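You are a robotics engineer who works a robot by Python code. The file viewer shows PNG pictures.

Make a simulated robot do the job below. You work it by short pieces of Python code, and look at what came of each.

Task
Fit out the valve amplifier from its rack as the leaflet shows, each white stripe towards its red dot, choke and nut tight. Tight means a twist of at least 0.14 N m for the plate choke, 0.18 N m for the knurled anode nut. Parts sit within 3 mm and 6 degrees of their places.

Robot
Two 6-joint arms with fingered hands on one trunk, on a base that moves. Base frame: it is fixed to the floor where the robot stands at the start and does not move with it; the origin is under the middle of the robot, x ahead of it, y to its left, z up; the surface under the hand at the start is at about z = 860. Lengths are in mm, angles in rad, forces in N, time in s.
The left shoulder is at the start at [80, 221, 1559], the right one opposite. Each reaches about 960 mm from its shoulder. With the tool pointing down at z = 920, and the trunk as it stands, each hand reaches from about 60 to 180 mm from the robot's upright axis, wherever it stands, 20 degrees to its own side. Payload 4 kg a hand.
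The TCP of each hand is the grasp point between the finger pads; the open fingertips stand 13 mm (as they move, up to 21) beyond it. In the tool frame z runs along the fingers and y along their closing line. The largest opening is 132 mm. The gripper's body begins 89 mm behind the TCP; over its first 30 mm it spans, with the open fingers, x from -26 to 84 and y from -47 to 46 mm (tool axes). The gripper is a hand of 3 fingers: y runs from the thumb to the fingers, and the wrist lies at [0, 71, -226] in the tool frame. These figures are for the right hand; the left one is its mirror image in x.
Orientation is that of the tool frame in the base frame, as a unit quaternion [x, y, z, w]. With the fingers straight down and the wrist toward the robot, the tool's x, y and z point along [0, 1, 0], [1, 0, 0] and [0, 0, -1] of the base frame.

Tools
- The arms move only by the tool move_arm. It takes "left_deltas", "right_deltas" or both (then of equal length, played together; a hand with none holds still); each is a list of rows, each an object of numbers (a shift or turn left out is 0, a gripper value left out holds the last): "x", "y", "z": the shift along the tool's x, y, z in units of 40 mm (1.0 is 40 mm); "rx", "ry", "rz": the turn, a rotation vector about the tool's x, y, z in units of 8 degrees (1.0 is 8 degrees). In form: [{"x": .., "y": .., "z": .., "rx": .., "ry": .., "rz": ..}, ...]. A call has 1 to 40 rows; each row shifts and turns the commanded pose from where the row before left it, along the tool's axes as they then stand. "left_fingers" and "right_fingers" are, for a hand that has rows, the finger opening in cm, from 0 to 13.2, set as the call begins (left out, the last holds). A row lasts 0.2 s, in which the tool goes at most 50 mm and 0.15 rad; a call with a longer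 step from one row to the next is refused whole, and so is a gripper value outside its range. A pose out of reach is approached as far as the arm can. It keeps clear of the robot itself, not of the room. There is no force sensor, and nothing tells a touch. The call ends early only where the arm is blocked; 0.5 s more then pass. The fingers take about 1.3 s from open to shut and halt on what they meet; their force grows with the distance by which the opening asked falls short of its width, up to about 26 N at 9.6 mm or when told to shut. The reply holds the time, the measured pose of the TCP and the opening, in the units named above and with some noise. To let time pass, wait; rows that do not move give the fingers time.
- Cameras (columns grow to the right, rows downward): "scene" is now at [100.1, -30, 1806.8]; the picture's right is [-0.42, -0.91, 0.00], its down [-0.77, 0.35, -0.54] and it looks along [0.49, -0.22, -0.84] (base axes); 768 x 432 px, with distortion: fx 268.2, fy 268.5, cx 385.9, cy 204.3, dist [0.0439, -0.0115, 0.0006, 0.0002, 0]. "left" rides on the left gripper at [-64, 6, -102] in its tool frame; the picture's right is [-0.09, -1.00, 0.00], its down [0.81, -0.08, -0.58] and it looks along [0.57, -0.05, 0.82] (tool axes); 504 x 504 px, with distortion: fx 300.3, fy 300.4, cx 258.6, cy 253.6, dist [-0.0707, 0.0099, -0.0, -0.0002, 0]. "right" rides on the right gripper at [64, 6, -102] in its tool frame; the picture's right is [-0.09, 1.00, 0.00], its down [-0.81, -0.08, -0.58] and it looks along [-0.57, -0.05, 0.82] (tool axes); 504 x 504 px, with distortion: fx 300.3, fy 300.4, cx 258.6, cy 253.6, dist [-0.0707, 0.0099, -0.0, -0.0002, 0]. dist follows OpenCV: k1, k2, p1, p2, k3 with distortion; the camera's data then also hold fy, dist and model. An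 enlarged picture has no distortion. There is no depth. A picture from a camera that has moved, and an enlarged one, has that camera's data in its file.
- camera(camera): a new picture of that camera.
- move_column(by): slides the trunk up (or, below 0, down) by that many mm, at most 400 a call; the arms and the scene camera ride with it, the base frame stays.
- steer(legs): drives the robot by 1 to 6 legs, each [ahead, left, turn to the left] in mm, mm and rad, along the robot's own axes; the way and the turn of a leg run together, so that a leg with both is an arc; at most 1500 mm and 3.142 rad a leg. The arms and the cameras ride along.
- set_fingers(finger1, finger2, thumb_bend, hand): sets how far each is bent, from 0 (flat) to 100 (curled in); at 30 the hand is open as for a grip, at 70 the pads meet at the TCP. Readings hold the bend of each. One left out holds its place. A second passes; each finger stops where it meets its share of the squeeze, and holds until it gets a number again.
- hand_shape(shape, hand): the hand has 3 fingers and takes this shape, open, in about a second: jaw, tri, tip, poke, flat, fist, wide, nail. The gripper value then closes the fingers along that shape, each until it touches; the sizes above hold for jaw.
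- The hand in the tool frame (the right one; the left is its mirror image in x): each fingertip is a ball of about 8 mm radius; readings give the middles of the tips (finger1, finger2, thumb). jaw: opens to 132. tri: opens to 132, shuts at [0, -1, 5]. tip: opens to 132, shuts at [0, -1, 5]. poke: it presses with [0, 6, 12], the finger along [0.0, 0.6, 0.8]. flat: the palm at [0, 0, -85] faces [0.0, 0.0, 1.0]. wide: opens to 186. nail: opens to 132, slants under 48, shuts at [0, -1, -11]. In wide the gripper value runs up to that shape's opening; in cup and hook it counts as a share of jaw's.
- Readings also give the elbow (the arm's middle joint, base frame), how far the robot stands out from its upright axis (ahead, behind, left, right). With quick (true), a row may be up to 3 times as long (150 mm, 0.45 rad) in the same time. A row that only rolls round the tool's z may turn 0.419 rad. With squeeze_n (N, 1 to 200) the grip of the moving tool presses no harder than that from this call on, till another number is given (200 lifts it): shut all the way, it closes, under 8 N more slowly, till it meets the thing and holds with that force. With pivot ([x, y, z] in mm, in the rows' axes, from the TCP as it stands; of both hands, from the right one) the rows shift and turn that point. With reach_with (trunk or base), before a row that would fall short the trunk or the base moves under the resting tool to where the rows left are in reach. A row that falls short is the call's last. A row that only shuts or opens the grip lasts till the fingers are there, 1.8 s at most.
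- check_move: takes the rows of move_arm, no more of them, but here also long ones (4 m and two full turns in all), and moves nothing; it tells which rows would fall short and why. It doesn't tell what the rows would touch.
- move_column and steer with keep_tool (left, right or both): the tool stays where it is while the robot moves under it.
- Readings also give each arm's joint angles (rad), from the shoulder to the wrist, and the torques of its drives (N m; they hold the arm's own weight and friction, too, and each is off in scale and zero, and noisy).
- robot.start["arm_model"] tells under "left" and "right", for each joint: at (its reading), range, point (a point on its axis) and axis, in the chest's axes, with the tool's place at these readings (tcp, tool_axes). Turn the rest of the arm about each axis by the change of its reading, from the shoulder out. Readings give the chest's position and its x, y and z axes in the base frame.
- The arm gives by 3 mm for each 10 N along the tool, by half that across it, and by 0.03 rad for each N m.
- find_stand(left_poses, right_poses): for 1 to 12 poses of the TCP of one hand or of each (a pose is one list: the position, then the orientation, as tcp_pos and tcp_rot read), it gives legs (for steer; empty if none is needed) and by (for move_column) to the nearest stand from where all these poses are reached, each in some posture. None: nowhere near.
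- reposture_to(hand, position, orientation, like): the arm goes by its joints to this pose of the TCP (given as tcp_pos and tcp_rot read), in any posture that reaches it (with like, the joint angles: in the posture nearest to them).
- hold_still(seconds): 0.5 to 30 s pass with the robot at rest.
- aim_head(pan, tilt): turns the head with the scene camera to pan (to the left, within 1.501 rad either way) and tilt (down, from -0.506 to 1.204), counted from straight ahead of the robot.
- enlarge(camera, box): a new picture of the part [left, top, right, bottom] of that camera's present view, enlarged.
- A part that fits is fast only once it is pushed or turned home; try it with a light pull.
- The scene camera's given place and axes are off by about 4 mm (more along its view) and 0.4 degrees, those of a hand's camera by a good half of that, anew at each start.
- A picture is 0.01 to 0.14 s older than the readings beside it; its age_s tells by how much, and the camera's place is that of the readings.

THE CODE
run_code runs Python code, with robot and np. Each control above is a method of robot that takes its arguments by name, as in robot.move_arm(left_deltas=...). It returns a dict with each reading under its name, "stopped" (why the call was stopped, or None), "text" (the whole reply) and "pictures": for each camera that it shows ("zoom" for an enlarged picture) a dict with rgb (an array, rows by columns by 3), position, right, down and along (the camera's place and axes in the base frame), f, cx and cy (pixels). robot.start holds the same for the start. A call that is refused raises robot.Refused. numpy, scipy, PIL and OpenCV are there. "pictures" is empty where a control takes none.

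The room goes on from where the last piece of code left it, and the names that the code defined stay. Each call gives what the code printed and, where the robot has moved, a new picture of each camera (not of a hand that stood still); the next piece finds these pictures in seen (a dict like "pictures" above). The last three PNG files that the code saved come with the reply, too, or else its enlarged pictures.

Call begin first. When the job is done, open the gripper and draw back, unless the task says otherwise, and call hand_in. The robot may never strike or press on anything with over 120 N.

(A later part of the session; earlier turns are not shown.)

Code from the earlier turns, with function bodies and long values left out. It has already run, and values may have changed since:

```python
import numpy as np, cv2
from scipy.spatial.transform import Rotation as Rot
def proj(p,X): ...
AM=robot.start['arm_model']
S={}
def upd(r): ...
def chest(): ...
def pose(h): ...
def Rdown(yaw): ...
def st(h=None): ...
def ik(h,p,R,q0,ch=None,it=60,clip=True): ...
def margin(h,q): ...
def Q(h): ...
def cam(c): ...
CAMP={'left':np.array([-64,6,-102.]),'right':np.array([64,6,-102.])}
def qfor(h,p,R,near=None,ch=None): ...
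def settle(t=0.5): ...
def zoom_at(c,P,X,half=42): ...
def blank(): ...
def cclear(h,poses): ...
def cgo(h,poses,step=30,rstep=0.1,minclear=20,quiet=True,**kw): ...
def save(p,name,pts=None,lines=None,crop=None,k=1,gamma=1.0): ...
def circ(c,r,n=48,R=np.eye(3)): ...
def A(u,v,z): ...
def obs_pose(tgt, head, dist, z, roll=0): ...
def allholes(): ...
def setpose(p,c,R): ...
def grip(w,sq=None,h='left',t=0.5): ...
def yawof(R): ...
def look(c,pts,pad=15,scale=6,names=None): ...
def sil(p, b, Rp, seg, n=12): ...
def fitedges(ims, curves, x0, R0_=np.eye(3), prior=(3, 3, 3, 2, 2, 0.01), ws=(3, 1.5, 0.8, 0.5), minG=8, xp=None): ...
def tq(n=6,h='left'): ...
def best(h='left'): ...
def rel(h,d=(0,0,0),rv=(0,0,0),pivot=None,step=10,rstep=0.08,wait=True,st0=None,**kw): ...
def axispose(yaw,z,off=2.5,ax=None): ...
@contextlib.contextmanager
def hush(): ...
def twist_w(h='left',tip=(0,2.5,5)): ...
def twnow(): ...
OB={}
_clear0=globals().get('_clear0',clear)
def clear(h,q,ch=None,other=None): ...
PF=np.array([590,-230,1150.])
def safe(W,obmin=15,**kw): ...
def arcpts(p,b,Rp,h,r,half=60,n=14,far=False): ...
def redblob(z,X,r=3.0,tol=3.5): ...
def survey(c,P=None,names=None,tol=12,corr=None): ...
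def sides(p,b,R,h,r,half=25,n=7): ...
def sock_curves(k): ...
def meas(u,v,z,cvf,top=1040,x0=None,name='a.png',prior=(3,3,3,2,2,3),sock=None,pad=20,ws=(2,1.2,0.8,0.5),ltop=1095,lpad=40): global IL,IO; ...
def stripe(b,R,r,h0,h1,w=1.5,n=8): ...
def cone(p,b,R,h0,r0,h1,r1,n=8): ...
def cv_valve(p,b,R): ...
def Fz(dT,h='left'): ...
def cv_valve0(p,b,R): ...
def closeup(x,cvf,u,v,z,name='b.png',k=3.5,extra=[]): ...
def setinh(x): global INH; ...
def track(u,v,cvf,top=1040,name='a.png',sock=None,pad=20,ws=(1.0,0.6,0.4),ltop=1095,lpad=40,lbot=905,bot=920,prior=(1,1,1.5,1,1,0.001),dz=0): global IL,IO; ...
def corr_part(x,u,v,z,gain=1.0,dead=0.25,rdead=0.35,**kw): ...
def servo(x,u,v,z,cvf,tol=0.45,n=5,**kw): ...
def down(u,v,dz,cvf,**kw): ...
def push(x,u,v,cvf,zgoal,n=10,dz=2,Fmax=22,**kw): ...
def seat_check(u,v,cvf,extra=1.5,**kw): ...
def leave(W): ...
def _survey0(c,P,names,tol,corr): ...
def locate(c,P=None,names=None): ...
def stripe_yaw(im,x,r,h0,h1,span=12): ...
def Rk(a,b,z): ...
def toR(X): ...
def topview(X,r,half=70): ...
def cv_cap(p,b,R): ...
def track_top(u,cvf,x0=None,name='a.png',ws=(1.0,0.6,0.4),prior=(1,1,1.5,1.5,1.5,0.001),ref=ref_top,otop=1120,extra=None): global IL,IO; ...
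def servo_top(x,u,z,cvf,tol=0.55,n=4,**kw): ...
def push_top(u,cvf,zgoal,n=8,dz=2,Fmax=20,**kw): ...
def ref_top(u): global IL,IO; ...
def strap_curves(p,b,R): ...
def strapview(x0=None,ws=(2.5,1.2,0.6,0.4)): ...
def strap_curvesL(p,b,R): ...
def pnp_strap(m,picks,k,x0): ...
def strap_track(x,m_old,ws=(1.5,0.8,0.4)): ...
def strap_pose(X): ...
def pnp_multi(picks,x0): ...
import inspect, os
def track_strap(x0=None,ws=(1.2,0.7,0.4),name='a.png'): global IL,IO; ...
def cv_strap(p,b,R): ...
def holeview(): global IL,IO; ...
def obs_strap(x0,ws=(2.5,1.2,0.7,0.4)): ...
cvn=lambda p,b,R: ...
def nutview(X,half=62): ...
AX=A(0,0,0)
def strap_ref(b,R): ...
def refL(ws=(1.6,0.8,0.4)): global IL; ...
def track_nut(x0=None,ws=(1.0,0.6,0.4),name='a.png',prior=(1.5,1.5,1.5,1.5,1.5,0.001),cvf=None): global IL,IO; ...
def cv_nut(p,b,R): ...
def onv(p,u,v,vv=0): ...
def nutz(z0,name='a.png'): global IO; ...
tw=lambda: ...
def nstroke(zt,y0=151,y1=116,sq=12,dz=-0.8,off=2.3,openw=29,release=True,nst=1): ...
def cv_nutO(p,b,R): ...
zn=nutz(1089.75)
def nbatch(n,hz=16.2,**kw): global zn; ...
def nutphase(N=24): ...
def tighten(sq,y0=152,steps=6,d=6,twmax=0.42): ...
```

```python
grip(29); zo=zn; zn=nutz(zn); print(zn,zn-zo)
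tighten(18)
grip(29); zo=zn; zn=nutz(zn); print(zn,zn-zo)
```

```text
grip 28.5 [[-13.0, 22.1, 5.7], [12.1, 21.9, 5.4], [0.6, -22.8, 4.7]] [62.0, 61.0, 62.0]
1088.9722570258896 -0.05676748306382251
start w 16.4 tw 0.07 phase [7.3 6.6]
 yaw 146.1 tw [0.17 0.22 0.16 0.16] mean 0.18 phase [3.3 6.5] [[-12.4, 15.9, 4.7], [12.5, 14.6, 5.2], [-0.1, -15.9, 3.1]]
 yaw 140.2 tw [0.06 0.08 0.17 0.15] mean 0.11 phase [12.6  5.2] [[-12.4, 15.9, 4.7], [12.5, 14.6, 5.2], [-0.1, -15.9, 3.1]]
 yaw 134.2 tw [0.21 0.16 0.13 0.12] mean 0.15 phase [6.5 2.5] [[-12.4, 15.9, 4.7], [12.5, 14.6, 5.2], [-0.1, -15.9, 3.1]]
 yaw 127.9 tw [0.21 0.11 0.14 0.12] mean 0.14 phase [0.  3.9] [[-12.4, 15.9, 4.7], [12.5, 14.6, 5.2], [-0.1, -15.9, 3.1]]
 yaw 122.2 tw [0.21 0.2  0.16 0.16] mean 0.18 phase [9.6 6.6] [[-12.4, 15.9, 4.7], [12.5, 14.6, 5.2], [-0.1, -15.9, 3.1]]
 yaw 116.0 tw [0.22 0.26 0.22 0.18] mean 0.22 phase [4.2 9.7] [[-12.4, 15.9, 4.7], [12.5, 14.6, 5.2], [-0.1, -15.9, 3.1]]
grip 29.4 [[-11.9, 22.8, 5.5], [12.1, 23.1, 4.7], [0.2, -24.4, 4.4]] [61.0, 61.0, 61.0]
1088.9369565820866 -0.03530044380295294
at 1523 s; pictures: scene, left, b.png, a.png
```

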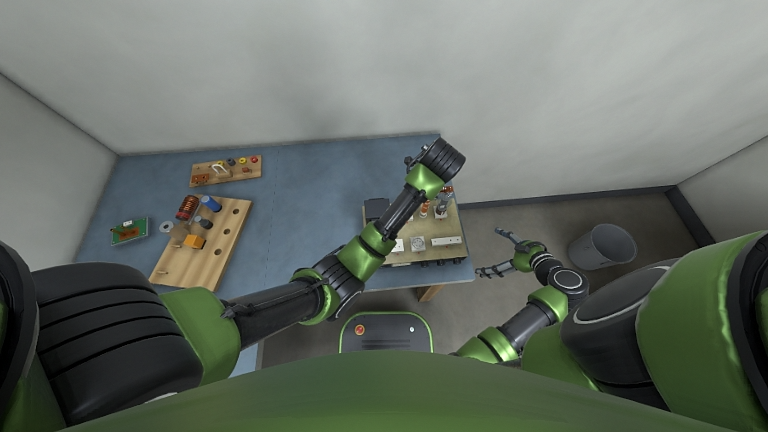

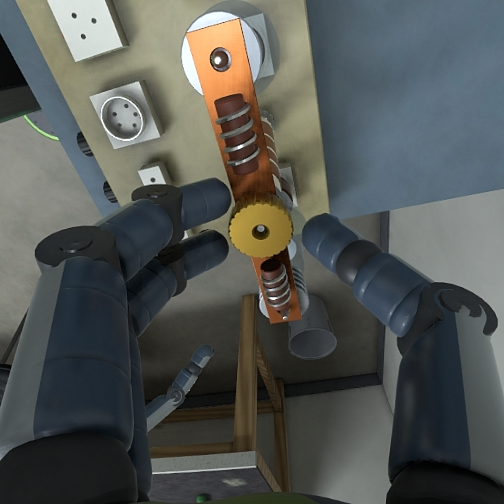

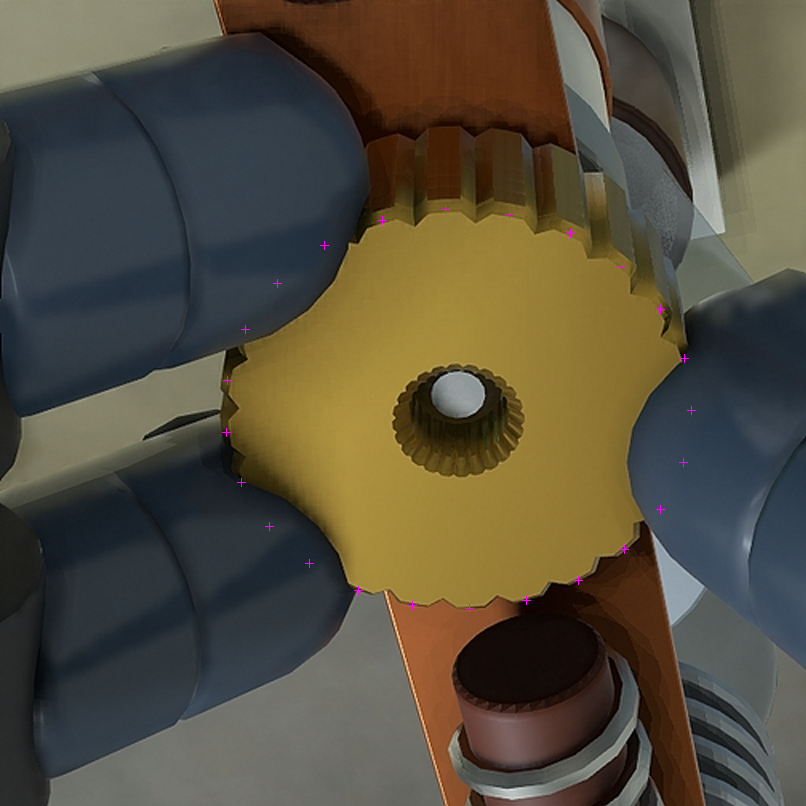

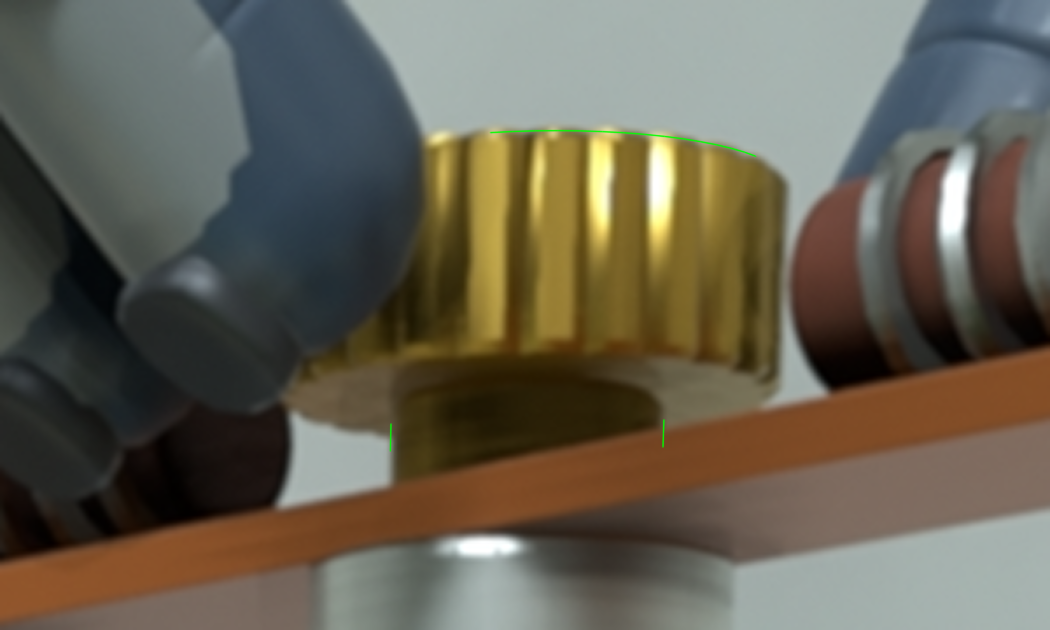

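```python
tighten(22,twmax=0.37)
grip(29); zo=zn; zn=nutz(zn); print(zn,zn-zo)
```

```text
start w 18.7 tw 0.02 phase [4.5 7.8]
 yaw 146.6 tw [0.15 0.09 0.06 0.11] mean 0.10 phase [3.9 6.3] [[-12.4, 16.2, 5.2], [12.0, 14.0, 3.8], [0.4, -17.0, 2.8]]
 yaw 140.4 tw [0.23 0.14 0.11 0.2 ] mean 0.17 phase [3.6 4.7] [[-12.0, 17.0, 6.1], [11.0, 13.4, 4.3], [0.0, -16.4, 2.5]]
 yaw 134.7 tw [0.23 0.18 0.24 0.16] mean 0.20 phase [1.4 2.8] [[-12.0, 17.0, 6.1], [11.0, 13.4, 4.3], [0.0, -16.4, 2.5]]
 yaw 128.3 tw [0.28 0.2  0.22 0.14] mean 0.21 phase [13.1  3.2] [[-12.6, 16.9, 4.2], [11.0, 13.4, 4.3], [0.0, -16.4, 2.5]]
 yaw 122.3 tw [0.29 0.26 0.14 0.09] mean 0.20 phase [12.6  5.9] [[-12.5, 16.2, 3.7], [11.9, 12.0, 3.6], [0.6, -15.9, 2.0]]
 yaw 116.5 tw [0.27 0.21 0.16 0.22] mean 0.21 phase [9.9 8.7] [[-12.5, 16.2, 3.7], [11.9, 12.0, 3.6], [0.6, -15.9, 2.0]]
grip 29.1 [[-11.6, 21.6, 4.4], [12.5, 22.0, 5.1], [0.4, -23.8, 4.0]] [62.0, 61.0, 61.0]
1088.9372650159014 0.0003084338147800736
at 1544 s; pictures: scene, b.png, a.png
```

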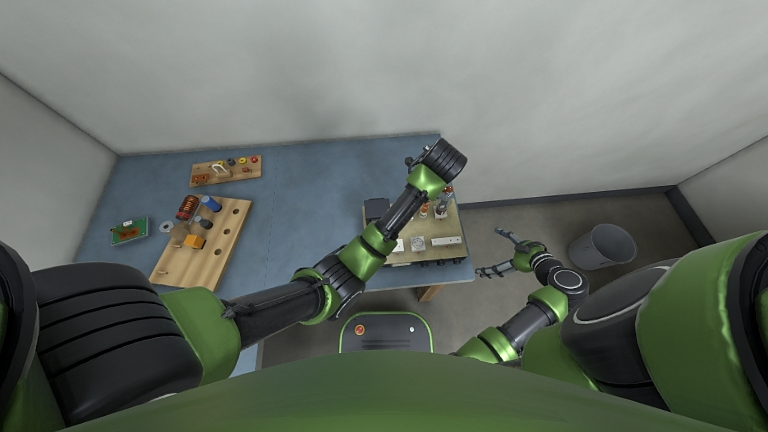

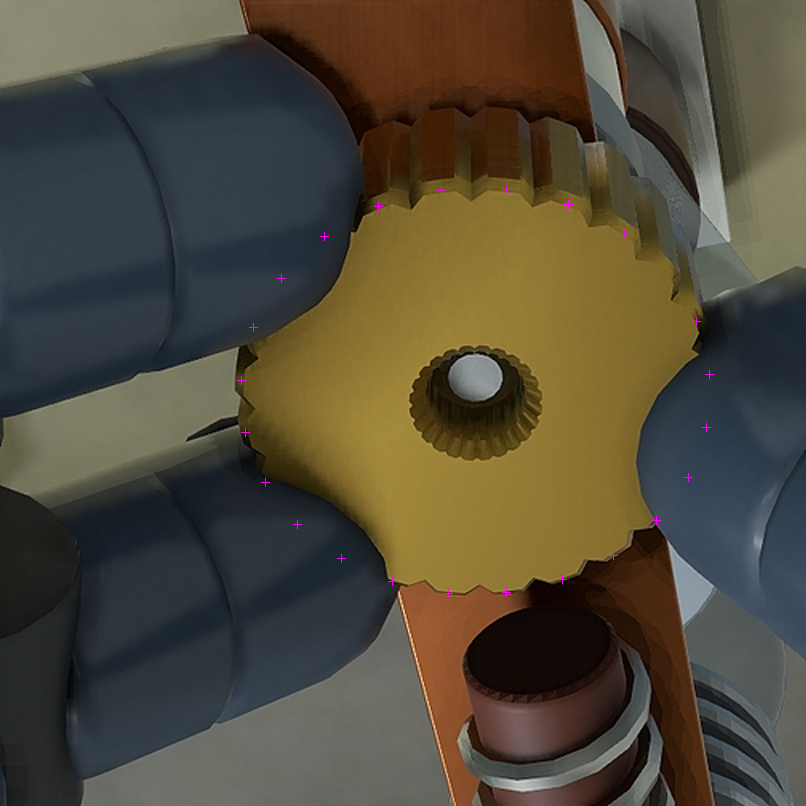

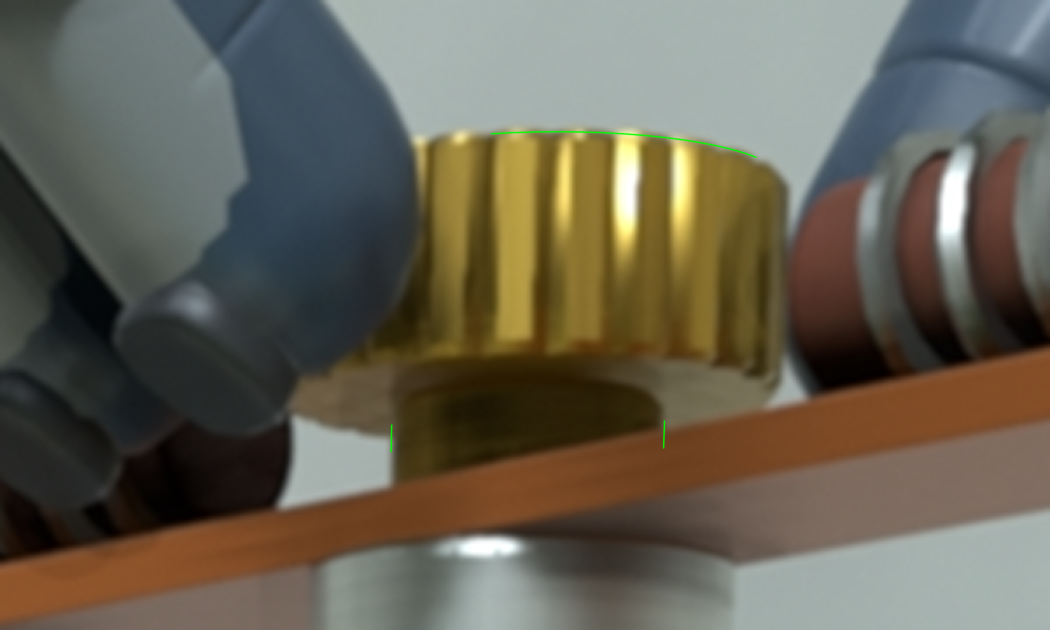

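```python
def freerun(y0=152,steps=6,d=6):
    zt=1104.8; off=2.3; out=[]
    with hush():
        B=best(); p1,R1=axispose(y0,zt+1,off); dR=Rot.from_matrix(R1@B[1].T).as_rotvec(); pv=B[0]+B[1]@[0,off,0]
        rel('left',np.r_[AX[:2],zt+1]-pv,np.degrees(dR),pivot=pv,st0=B,rstep=0.14)
    for i in range(steps):
        rel('left',[0,0,0],[0,0,-d],pivot=np.r_[AX[:2],zt],st0=B[0:0] or None,wait=False); t=[tw()]
        for j in range(3): upd(robot.move_arm(left_deltas=[{}])); t.append(tw())
        out.append(t)
    return np.array(out)
grip(31)
FR=np.array([freerun() for k in range(3)]); print(FR.mean(0).round(2)); print('by reading',FR.mean((0,1)).round(3),'all',FR.mean().round(3),'sd',FR.std((0,1)).round(3)); print(twist_w()); print(nutphase())
```

```text
grip 31.9 [[-12.2, 24.4, 5.5], [11.8, 22.5, 4.8], [0.0, -25.6, 4.3]] [61.0, 61.0, 60.0]
[[ 0.11  0.02  0.    0.02]
 [ 0.11  0.02  0.03 -0.02]
 [ 0.14  0.01  0.03  0.04]
 [ 0.09  0.01  0.01  0.03]
 [ 0.07  0.06  0.02  0.01]
 [ 0.06  0.05  0.01 -0.01]]
by reading [0.097 0.03  0.018 0.014] all 0.04 sd [0.033 0.04  0.033 0.037]
[ 0.368  0.203 -1.017]
(np.float64(11.079088104589983), np.float64(11.706758979148006))
at 1582 s; pictures: scene, left, b.png
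```

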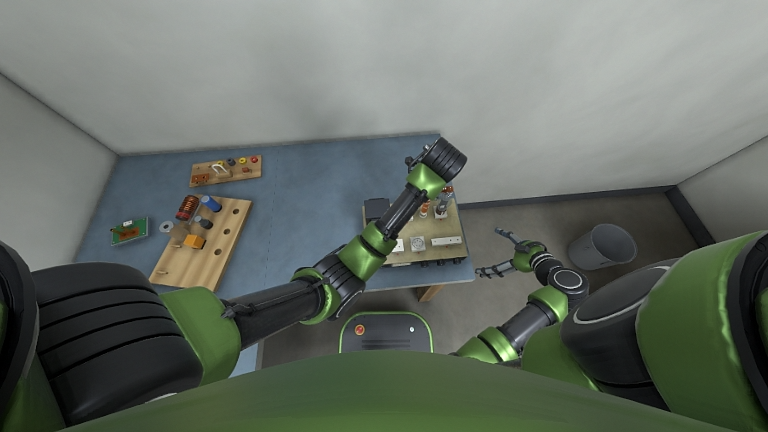

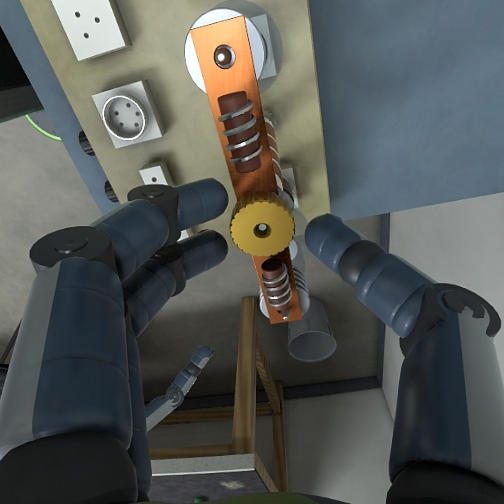

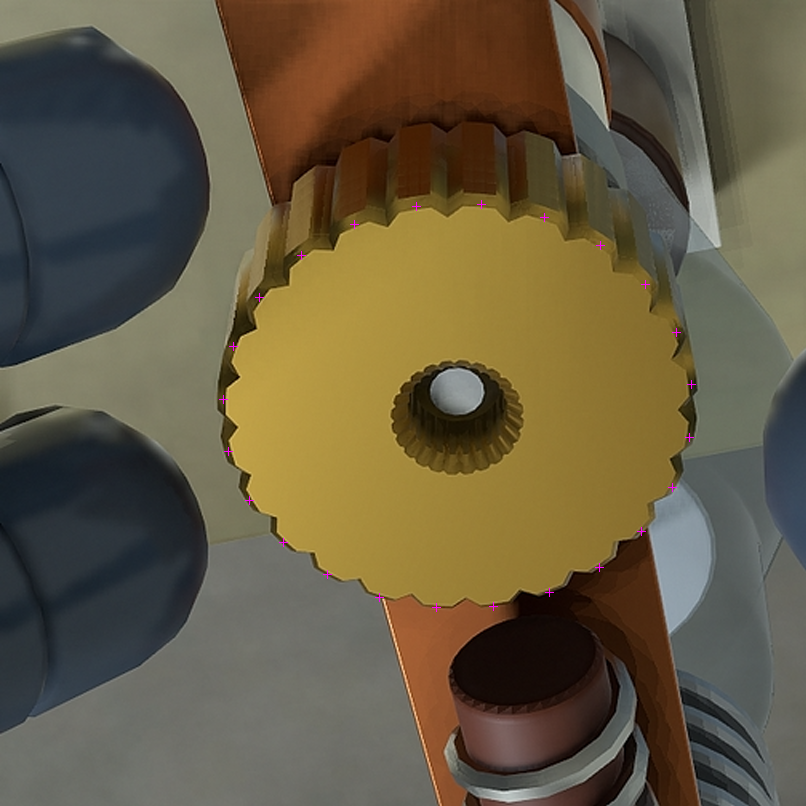

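```python
tighten(200,steps=3,d=12,twmax=0.36)
grip(29); print(nutphase())
```

```text
start w 14.7 tw 0.15 phase [10.6  8. ]
 yaw 140.2 tw [0.31 0.16 0.27 0.15] mean 0.22 phase [0.3 5.8] [[-11.5, 15.5, 5.0], [11.7, 14.6, 4.8], [0.0, -16.8, 4.7]]
 yaw 128.1 tw [0.33 0.2  0.24 0.24] mean 0.25 phase [2.1 4.1] [[-11.5, 15.5, 5.0], [11.7, 14.6, 4.8], [0.0, -16.8, 4.7]]
 yaw 116.3 tw [0.29 0.22 0.26 0.27] mean 0.26 phase [7.5 7.9] [[-11.5, 15.5, 5.0], [11.7, 14.6, 4.8], [0.0, -16.8, 4.7]]
grip 30.1 [[-11.7, 21.4, 4.9], [12.2, 22.9, 5.3], [0.3, -23.4, 3.4]] [61.0, 61.0, 61.0]
(np.float64(8.298573317342509), np.float64(13.338719370495213))
at 1599 s; pictures: scene, b.png
```

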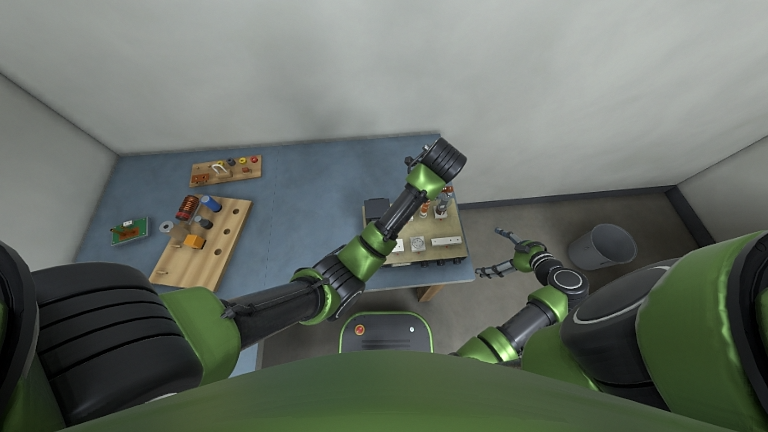

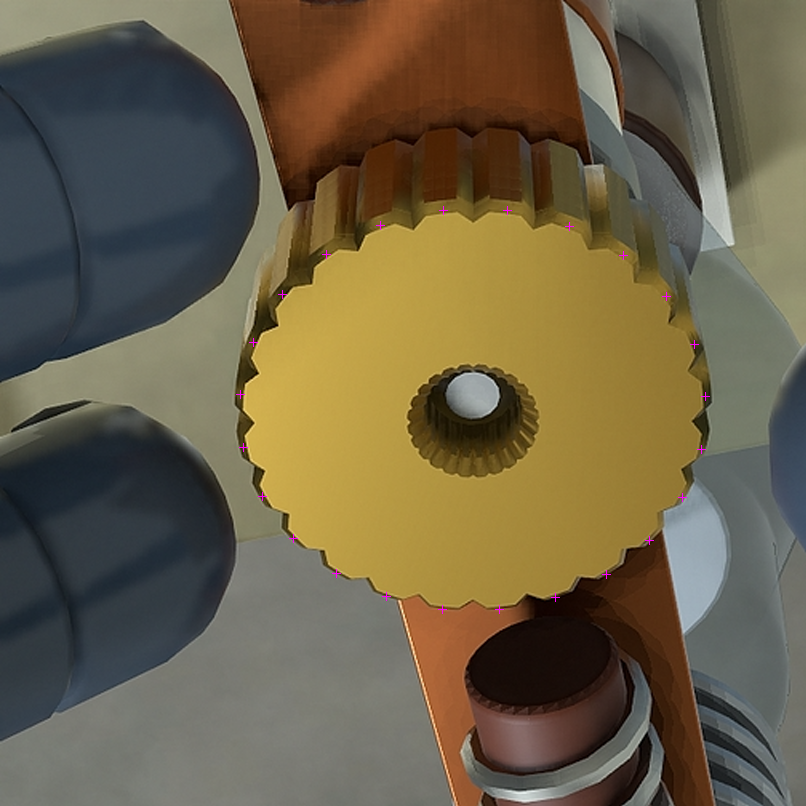

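```python
tighten(200,steps=3,d=12,twmax=0.34)
grip(29); print(nutphase()); zo=zn; zn=nutz(zn); print(zn,zn-zo)
```

```text
start w 18.1 tw -0.01 phase [7.8 6.5]
 yaw 140.2 tw [0.3  0.1  0.11 0.07] mean 0.15 phase [8.  5.2] [[-11.3, 16.3, 5.2], [11.5, 12.4, 3.8], [0.5, -16.2, 3.2]]
 yaw 128.0 tw [0.24 0.21 0.26 0.28] mean 0.25 phase [5.8 3. ] [[-12.5, 16.3, 3.4], [12.1, 11.4, 4.2], [0.5, -16.2, 3.2]]
 yaw 116.5 tw [0.37 0.27 0.31 0.29] mean 0.31 phase [14.4  6.5] [[-12.5, 16.3, 3.4], [12.1, 11.4, 4.2], [0.5, -16.2, 3.2]]
grip 30.0 [[-11.9, 21.8, 5.0], [12.1, 21.8, 5.5], [0.1, -23.3, 4.5]] [61.0, 62.0, 61.0]
(np.float64(1.4263994316199533), np.float64(12.654872775281122))
1088.900330709958 -0.036934305943304935
at 1615 s; pictures: scene, b.png, a.png
```

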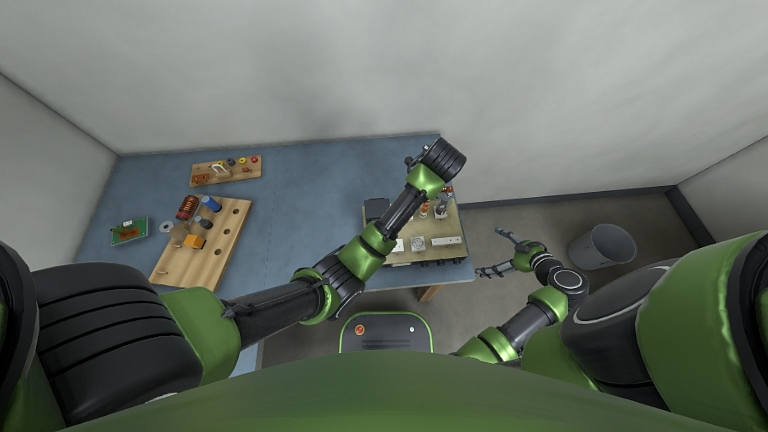

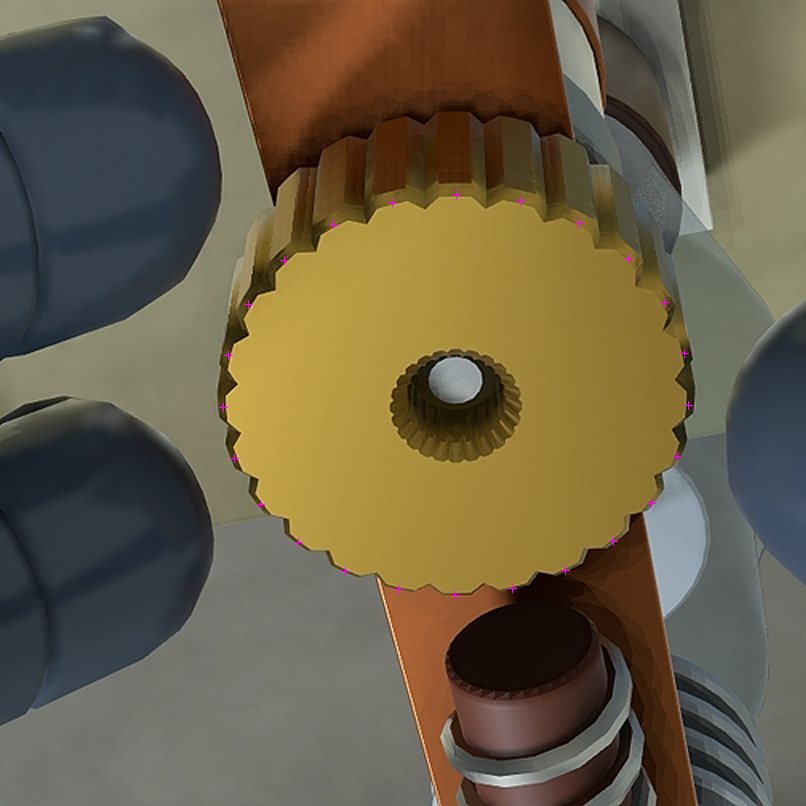

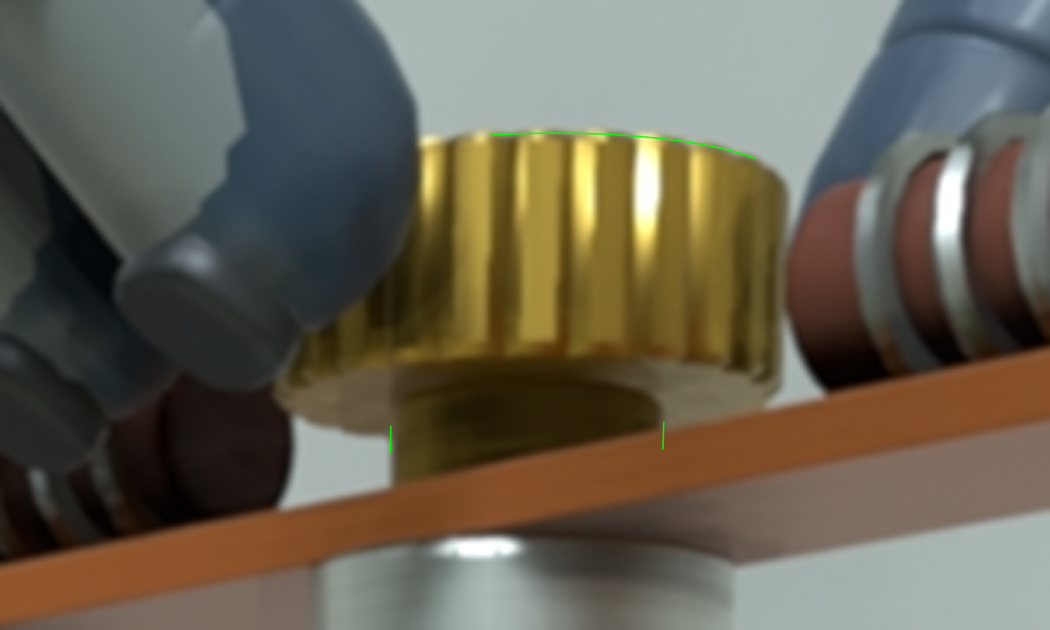

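```python
tighten(200,steps=4,d=9,twmax=0.36)
grip(29); print(nutphase()); zo=zn; zn=nutz(zn); print(zn,zn-zo)
```

```text
start w 17.9 tw 0.17 phase [0.5 6.7]
 yaw 142.9 tw [0.2  0.19 0.21 0.18] mean 0.20 phase [14.5  4.9] [[-12.3, 17.4, 4.7], [11.8, 14.6, 5.5], [-0.5, -15.9, 3.1]]
 yaw 134.2 tw [0.25 0.12 0.22 0.27] mean 0.21 phase [14.4  2.2] [[-12.7, 17.7, 5.1], [12.4, 11.6, 4.2], [-0.7, -15.9, 3.1]]
 yaw 125.2 tw [0.32 0.37 0.29 0.23] mean 0.30 phase [12.9  2.1] [[-12.0, 17.9, 5.2], [12.4, 11.6, 4.2], [-0.7, -15.9, 3.1]]
 yaw 116.2 tw [0.43 0.36 0.36 0.27] mean 0.35 phase [14.4  7.2] [[-12.1, 17.4, 4.0], [12.4, 11.6, 4.2], [-0.7, -15.9, 3.1]]
grip 28.8 [[-12.1, 23.1, 5.1], [11.9, 22.3, 5.4], [0.4, -24.7, 3.4]] [61.0, 61.0, 61.0]
(np.float64(0.8801005399484202), np.float64(12.251677556164774))
1088.9026656961867 0.00233498622856132
at 1633 s; pictures: scene, b.png, a.png
```

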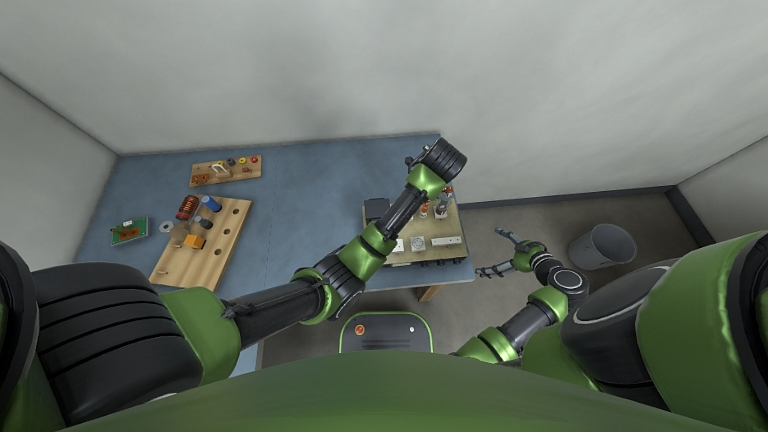

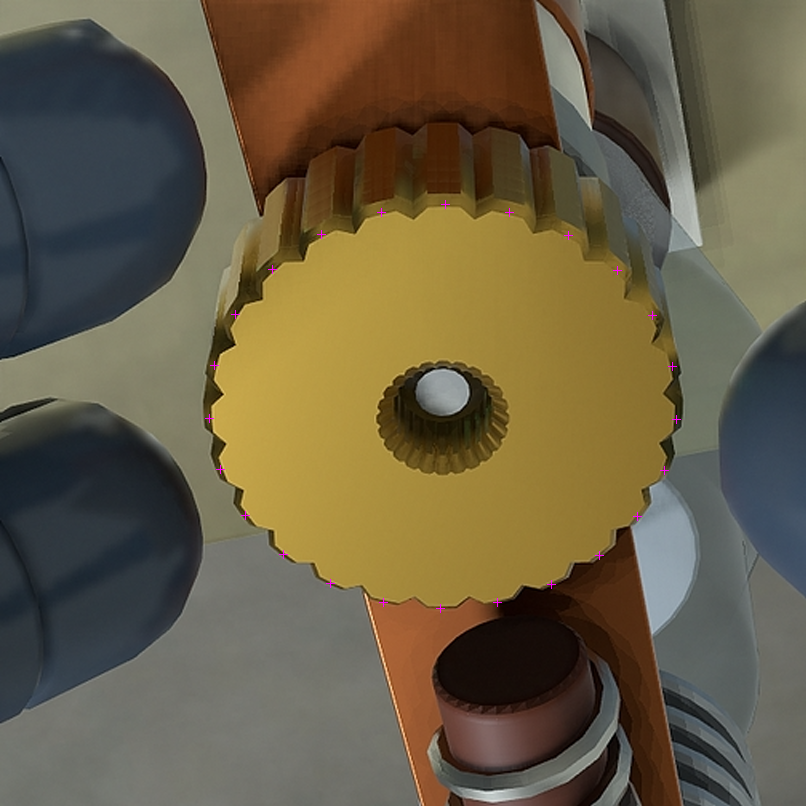

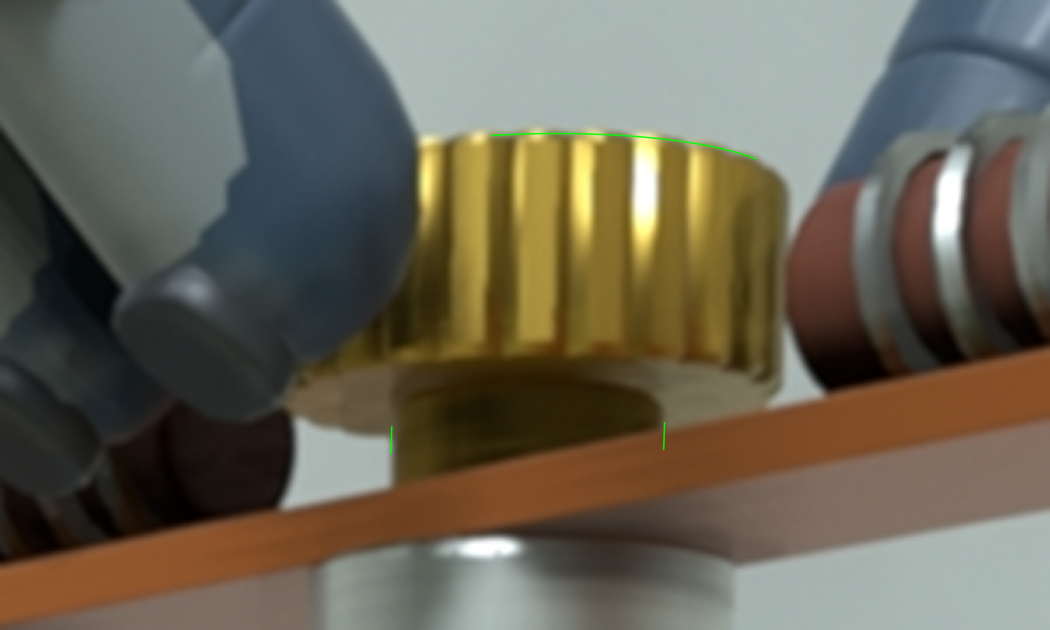

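```python
rel('left',[0,0,10],step=4); rel('left',[0,0,32],step=10)
OB['nut']=(*A(0,0,0)[:2],13,1105)
print(np.array(AM['left']['range']).round(2).tolist())
PARTS=dict(relay=(np.array([801,-18,928.]),A(-107,-110,975)),cap=(np.array([871.1,-138.7,945]),A(-173,-110,995)),small=(np.array([836.2,-78.3,940]),A(-37,-110,985)),can=(np.array([867.5,-4.6,962]),A(-37,-110,1015)),coil=(np.array([920,-78,925]),A(60,-110,975)))
def mg(p,R):
    q=qfor('left',p,R); return -1 if q is None else round(margin('left',q),2)
for k,(a,b) in PARTS.items():
    print(k,[(y,min(mg(a,Rdown(y)),mg(a+[0,0,50],Rdown(y))),min(mg(b,Rdown(y+103.5)),mg(b+[0,0,70],Rdown(y+103.5)))) for y in (30,45,60,75,90,105,120,210,225,240,255,270,285,300)])
```

```text
[[-1.87, 1.87], [-1.15, 2.16], [0.0, 0.0], [0.03, 2.57], [-2.86, 2.86], [-2.01, 2.01], [-3.0, 3.0]]
relay [(30, -1, 0.52), (45, 0.03, 0.37), (60, 0.11, 0.21), (75, 0.22, 0.05), (90, 0.34, -1), (105, 0.49, -1), (120, 0.63, -1), (210, 0.53, -1), (225, 0.79, -1), (240, 0.64, -1), (255, 0.5, 0.07), (270, 0.35, 0.22), (285, 0.22, 0.38), (300, 0.11, 0.53)]
cap [(30, -1, 0.4), (45, -1, 0.38), (60, -1, 0.22), (75, -1, 0.06), (90, -1, -1), (105, 0.56, -1), (120, 0.72, -1), (210, 0.78, -1), (225, 0.66, -1), (240, 0.45, -1), (255, -1, -1), (270, -1, 0.08), (285, -1, 0.24), (300, -1, 0.39)]
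small [(30, -1, 0.46), (45, -1, 0.31), (60, -1, 0.16), (75, 0.32, 0.01), (90, 0.44, -1), (105, 0.58, -1), (120, 0.72, -1), (210, 0.65, -1), (225, 0.75, -1), (240, 0.61, 0.0), (255, 0.47, 0.15), (270, 0.35, 0.3), (285, 0.19, 0.45), (300, -1, 0.58)]
can [(30, -1, 0.39), (45, -1, 0.25), (60, -1, 0.1), (75, -1, -1), (90, 0.39, -1), (105, 0.52, -1), (120, 0.65, -1), (210, 0.49, -1), (225, 0.79, -1), (240, 0.68, -1), (255, 0.54, 0.09), (270, 0.42, 0.24), (285, -1, 0.38), (300, -1, 0.5)]
coil [(30, -1, 0.49), (45, -1, 0.35), (60, -1, 0.21), (75, -1, 0.07), (90, -1, -1), (105, -1, -1), (120, -1, -1), (210, -1, -1), (225, -1, 0.04), (240, -1, 0.18), (255, -1, 0.32), (270, -1, 0.46), (285, -1, 0.6), (300, -1, 0.49)]
at 1636 s; pictures: scene, left
```

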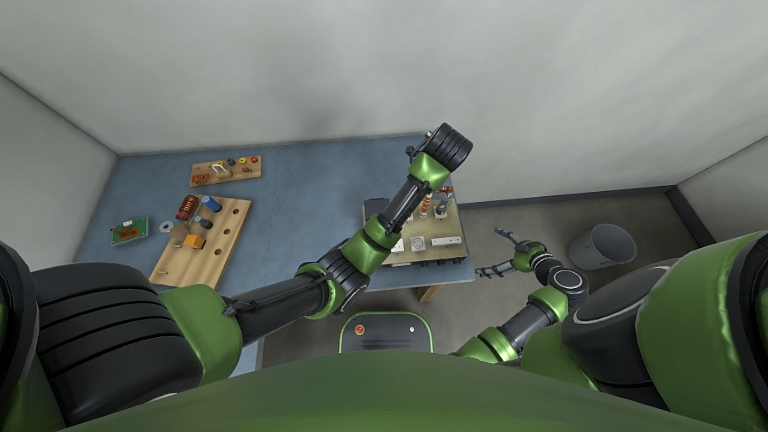

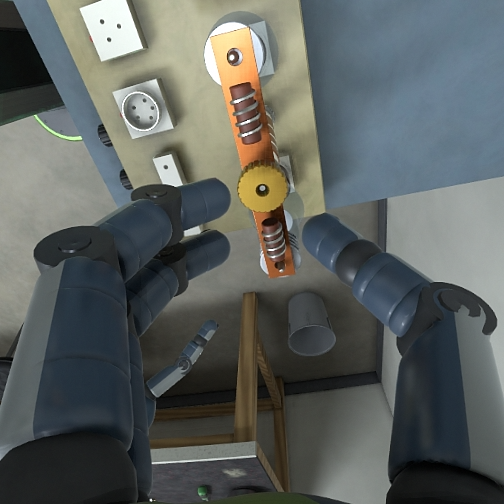

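```python
def qfor2(p,R,ch):
    c,C=ch; sh=c+C@np.array([74,221,0]); d=C.T@(np.array(p)-sh); q0=np.arctan2(d[1],d[0]); out=[]
    for w in ((0.6,-1.5,2),(-0.6,-1.5,-2),(0,-1.5,0),(1.5,-1.2,0),(-1.5,-1.2,0)):
        q,e=ik('left',p,R,[q0,0.2,0,1.5,*w],ch,it=80)
        if e<0.5 and q[5]<0: out.append(q)
    return max(out,key=lambda q:margin('left',q)) if out else None
def mg2(p,R,ch):
    q=qfor2(p,R,ch); return (-1,0) if q is None else (round(margin('left',q),2),int(_clear0('left',q,ch)['leaf']))
c,C=chest()
for dz in (-70,-140):
    ch=(c+[0,0,dz],C); print('dz',dz)
    for k,ys in dict(relay=(300,),cap=(60,75,255,270,285,300),small=(60,75,255,270,285,300),can=(60,75,255,270,285,300),coil=(30,210)).items():
        a,b=PARTS[k]
        print(' ',k,[(y,mg2(a,Rdown(y),ch),mg2(a+[0,0,70],Rdown(y),ch)[0],mg2(b,Rdown(y+103.5),ch)[0],mg2(b+[0,0,60],Rdown(y+103.5),ch)[0]) for y in ys])
```

```text
dz -70
  relay [(300, (0.06, 121), -1, 0.53, 0.37)]
  cap [(60, (0.29, 215), 0.13, 0.22, 0.08), (75, (0.42, 167), 0.23, 0.06, -1), (255, (0.47, 199), 0.3, -1, -1), (270, (0.39, 225), 0.18, 0.08, -1), (285, (-1, 0), 0.09, 0.24, 0.1), (300, (-1, 0), 0.03, 0.39, 0.24)]
  small [(60, (0.16, 124), -1, 0.16, 0.04), (75, (0.26, 105), 0.1, 0.01, -1), (255, (0.43, 140), 0.27, 0.15, 0.03), (270, (0.3, 152), 0.14, 0.3, 0.17), (285, (0.18, 165), 0.01, 0.45, 0.31), (300, (0.1, 179), -1, 0.58, 0.42)]
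  can [(60, (0.17, 150), -1, 0.1, -1), (75, (0.24, 119), 0.06, -1, -1), (255, (0.5, 124), 0.35, 0.09, -1), (270, (0.37, 139), 0.21, 0.24, 0.11), (285, (0.26, 157), 0.09, 0.38, 0.24), (300, (0.18, 181), -1, 0.5, 0.35)]
  coil [(30, (-1, 0), -1, 0.49, 0.36), (210, (0.72, 154), 0.6, -1, -1)]
dz -140
  relay [(300, (-1, 0), -1, 0.35, 0.19)]
  cap [(60, (0.13, 142), -1, 0.06, -1), (75, (0.23, 128), 0.1, -1, -1), (255, (0.3, 163), 0.17, -1, -1), (270, (0.18, 173), 0.04, -1, -1), (285, (0.09, 185), -1, 0.07, -1), (300, (0.03, 199), -1, 0.21, 0.05)]
  small [(60, (-1, 0), -1, 0.02, -1), (75, (0.1, 87), -1, -1, -1), (255, (0.27, 131), 0.14, 0.01, -1), (270, (0.14, 135), 0.01, 0.15, 0.03), (285, (0.01, 140), -1, 0.28, 0.15), (300, (-1, 0), -1, 0.4, 0.24)]
  can [(60, (-1, 0), -1, -1, -1), (75, (0.06, 81), -1, -1, -1), (255, (0.35, 112), 0.21, -1, -1), (270, (0.21, 120), 0.09, 0.09, -1), (285, (0.09, 127), -1, 0.21, 0.08), (300, (-1, 0), -1, 0.32, 0.17)]
  coil [(30, (-1, 0), -1, 0.34, 0.22), (210, (0.6, 129), 0.52, -1, -1)]
at 1636 s; pictures: none, as the robot has not moved
```

```python
qL=qfor('left',A(-107,-110,990),Rdown(43.6))
def obs_try(tgt,head,dist,z,qL):
    p,R=obs_pose(tgt,head,dist,z); c=cclear('right',[(p,R)]); q,e=ik('right',p,R,Q('right')); d=clear('right',q,other=qL)
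    return c,round(d['arm']),round(d['ob']),round(d['z']),q.round(2)
for head in (185,195,205,215):
    for dist,z in ((270,1005),(320,1012)):
        print(head,dist,obs_try(A(-107,-110,950),head,dist,z,qL))
```

```text
185 270 ({'leaf': 501, 'wall': 526, 'z': 948, 'arm': 151, 'ob': 104, 'err': np.float64(0.0), 'margin': 0.25}, 71, 108, 948, array([ 0.51, -0.78,  0.  ,  2.07,  1.04, -0.65,  2.75]))
185 320 ({'leaf': 442, 'wall': 535, 'z': 956, 'arm': 120, 'ob': 134, 'err': np.float64(0.0), 'margin': 0.35}, 118, 142, 956, array([ 1.1 , -0.76,  0.  ,  2.08,  1.08, -1.17,  2.45]))
195 270 ({'leaf': 515, 'wall': 520, 'z': 948, 'arm': 136, 'ob': 80, 'err': np.float64(0.0), 'margin': 0.32}, 68, 80, 948, array([ 0.6 , -0.64,  0.  ,  2.02,  1.03, -0.91,  2.68]))
195 320 ({'leaf': 494, 'wall': 528, 'z': 956, 'arm': 157, 'ob': 109, 'err': np.float64(0.0), 'margin': 0.36}, 114, 109, 956, array([ 0.93, -0.6 ,  0.  ,  2.02,  1.05, -1.22,  2.54]))
205 270 ({'leaf': 527, 'wall': 491, 'z': 948, 'arm': 123, 'ob': 52, 'err': np.float64(0.0), 'margin': 0.33}, 60, 52, 948, array([ 0.58, -0.49,  0.  ,  1.95,  1.01, -1.09,  2.66]))
205 320 ({'leaf': 530, 'wall': 508, 'z': 956, 'arm': 163, 'ob': 75, 'err': np.float64(0.0), 'margin': 0.37}, 107, 75, 956, array([ 0.81, -0.44,  0.  ,  1.93,  1.03, -1.3 ,  2.58]))
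215 270 ({'leaf': 536, 'wall': 463, 'z': 948, 'arm': 111, 'ob': 25, 'err': np.float64(0.0), 'margin': 0.33}, 54, 25, 948, array([ 0.54, -0.35,  0.  ,  1.85,  1.01, -1.22,  2.64]))
215 320 ({'leaf': 539, 'wall': 471, 'z': 956, 'arm': 151, 'ob': 41, 'err': np.float64(0.0), 'margin': 0.34}, 102, 41, 956, array([ 0.7 , -0.28,  0.  ,  1.82,  1.03, -1.38,  2.58]))
at 1636 s; pictures: none, as the robot has not moved
```

```python
W=[(np.array([300,-500,1155.]),Rdown(140)),(np.array([410,-350,1160.]),Rdown(170)),(PF,Rdown(212))]
safe(W,obmin=15)
cgo('right',[obs_pose(A(-120,-110,955),203,295,1010)],step=15,quiet=False); settle()
IO=look('right',[A(-190,-110,925),A(-20,-110,925),A(-107,-110,1010),A(-173,-110,1010)],pad=16,scale=5)
save(IO,'a.png',pts=allholes(),k=1.2); print(IO['c'])
with hush(): I2=look('right',[A(-75,0,1040),A(75,0,1040),A(-75,0,1108),A(75,0,1108)],pad=10,scale=4)
save(I2,'b.png')
```

```text
{'leaf': 182, 'wall': 334, 'z': 1120, 'arm': 162, 'ob': 32, 'err': np.float64(0.0), 'margin': 0.08}
{'leaf': 520, 'wall': 506, 'z': 955, 'arm': 245, 'ob': 66, 'err': np.float64(0.0), 'margin': 0.33}
locate right 14 ['cap', 'coil', 'd_cap', 'd_coil', 'd_relay', 'd_small', 'd_v1', 'd_v2', 'relay'] err 0.18 [-1.2  0.1 -0.8  0.8  2.3  0.3]
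[ -90.921 -563.374 1028.509]
at 1643 s; pictures: scene, right, left, a.png, b.png
```

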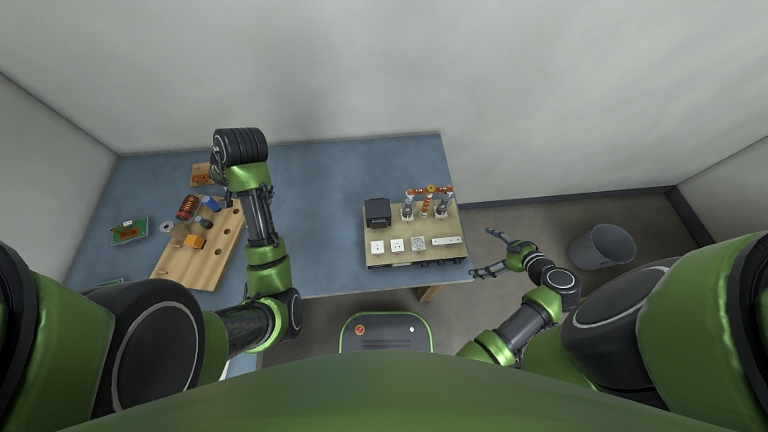

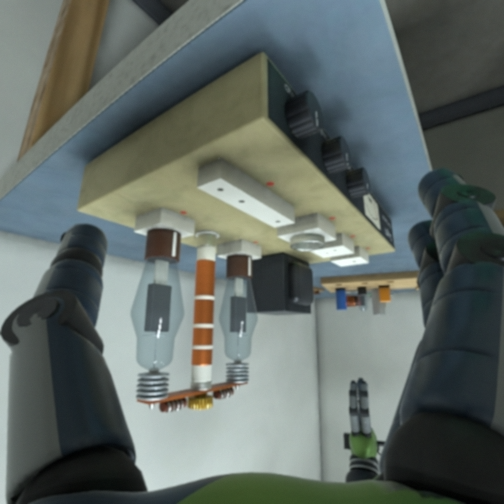

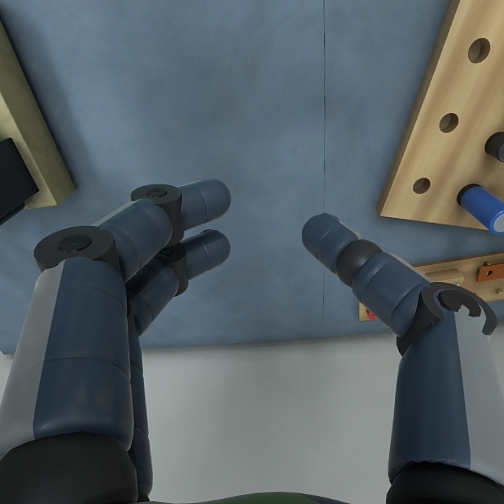

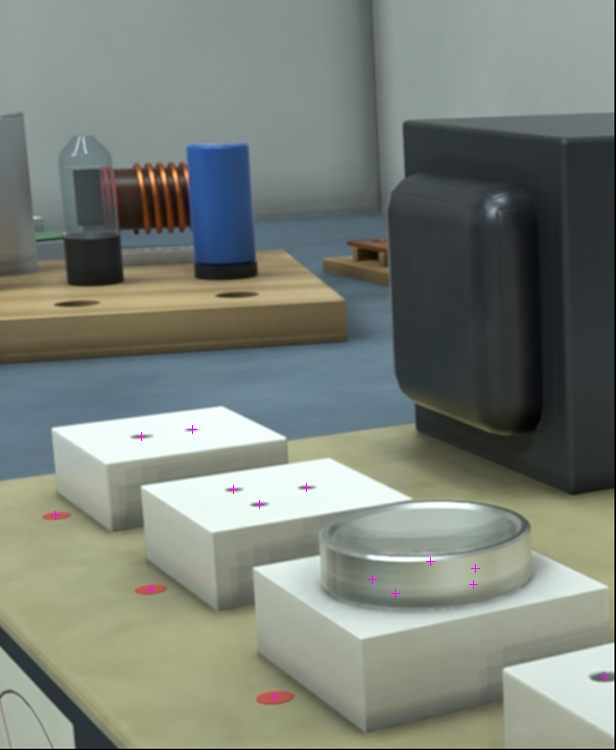

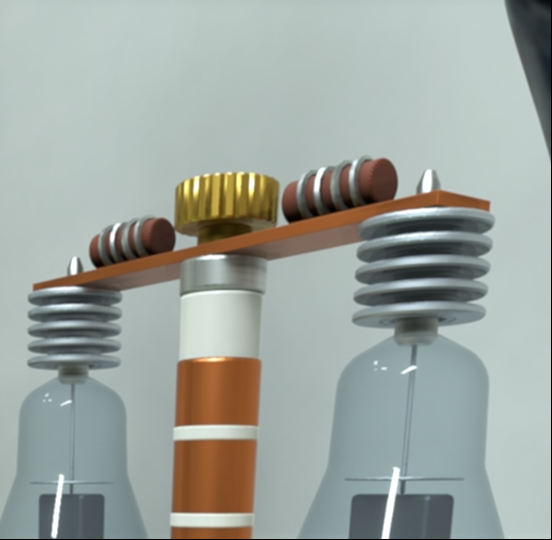

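```python
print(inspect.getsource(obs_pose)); st('right'); print(obs_pose(A(-120,-110,955),203,295,1010)[0], A(-120,-110,955))
REL=np.array([801,-18,934.])
grip(60)
W=[(np.array([690,-120,1090.]),Rdown(240)),(np.array([801,-18,1030.]),Rdown(280)),(np.array([801,-18,1005.]),Rdown(300))]
print(cclear('left',W))
```

```text
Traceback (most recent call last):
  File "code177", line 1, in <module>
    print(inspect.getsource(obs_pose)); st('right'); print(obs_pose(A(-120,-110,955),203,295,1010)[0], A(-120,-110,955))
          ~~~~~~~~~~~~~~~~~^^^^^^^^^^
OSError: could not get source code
at 1643 s; pictures: none, as the robot has not moved
```

```python
st('right'); pp,RR=obs_pose(A(-120,-110,955),203,295,1010); print(pp, pp+RR@CAMP['right'], A(-120,-110,955), CAMP)
REL=np.array([801,-18,934.])
grip(60)
W=[(np.array([690,-120,1090.]),Rdown(240)),(np.array([801,-18,1030.]),Rdown(280)),(np.array([801,-18,1005.]),Rdown(300))]
print(cclear('left',W)); blank()
```

```text
right p [  22.8 -549.   990.5] y [-0.216  0.974 -0.063] z [ 0.64   0.093 -0.763] w 131.9 q [0.965, -0.459, 0.0, 2.004, 0.958, -1.196, 2.669]
base [46.4, -99.1, -0.897] chest [47.4, -100.4, 1558.3] t 1643.2 stopped None
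[  95.374 -481.613  981.789] [ -12.658 -527.103 1010.   ] [ 258.891 -411.837  955.   ] {'left': array([ -64.,    6., -102.]), 'right': array([  64.,    6., -102.])}
grip 59.5 [[-11.9, 37.3, 4.4], [12.0, 38.2, 5.7], [-0.1, -39.1, 4.3]] [52.0, 52.0, 52.0]
{'leaf': 136, 'wall': 303, 'z': 983, 'arm': 245, 'ob': 30, 'err': np.float64(0.0), 'margin': 0.03}
at 1645 s; pictures: scene, left, blank.png
```

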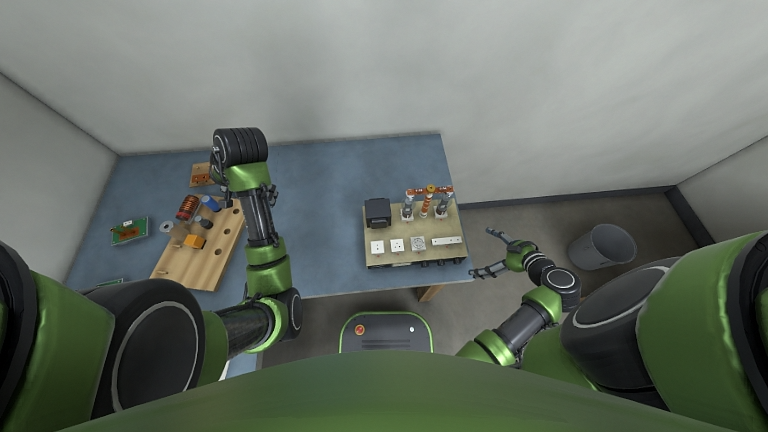

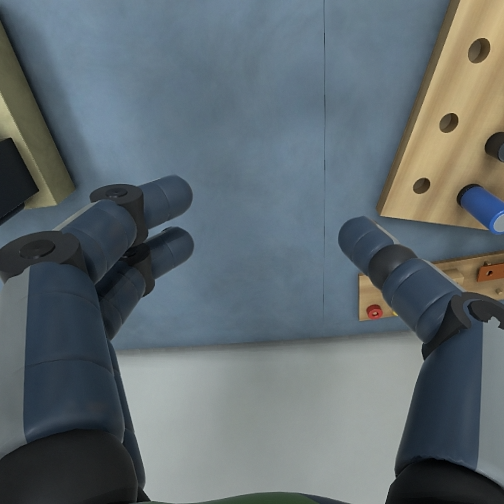

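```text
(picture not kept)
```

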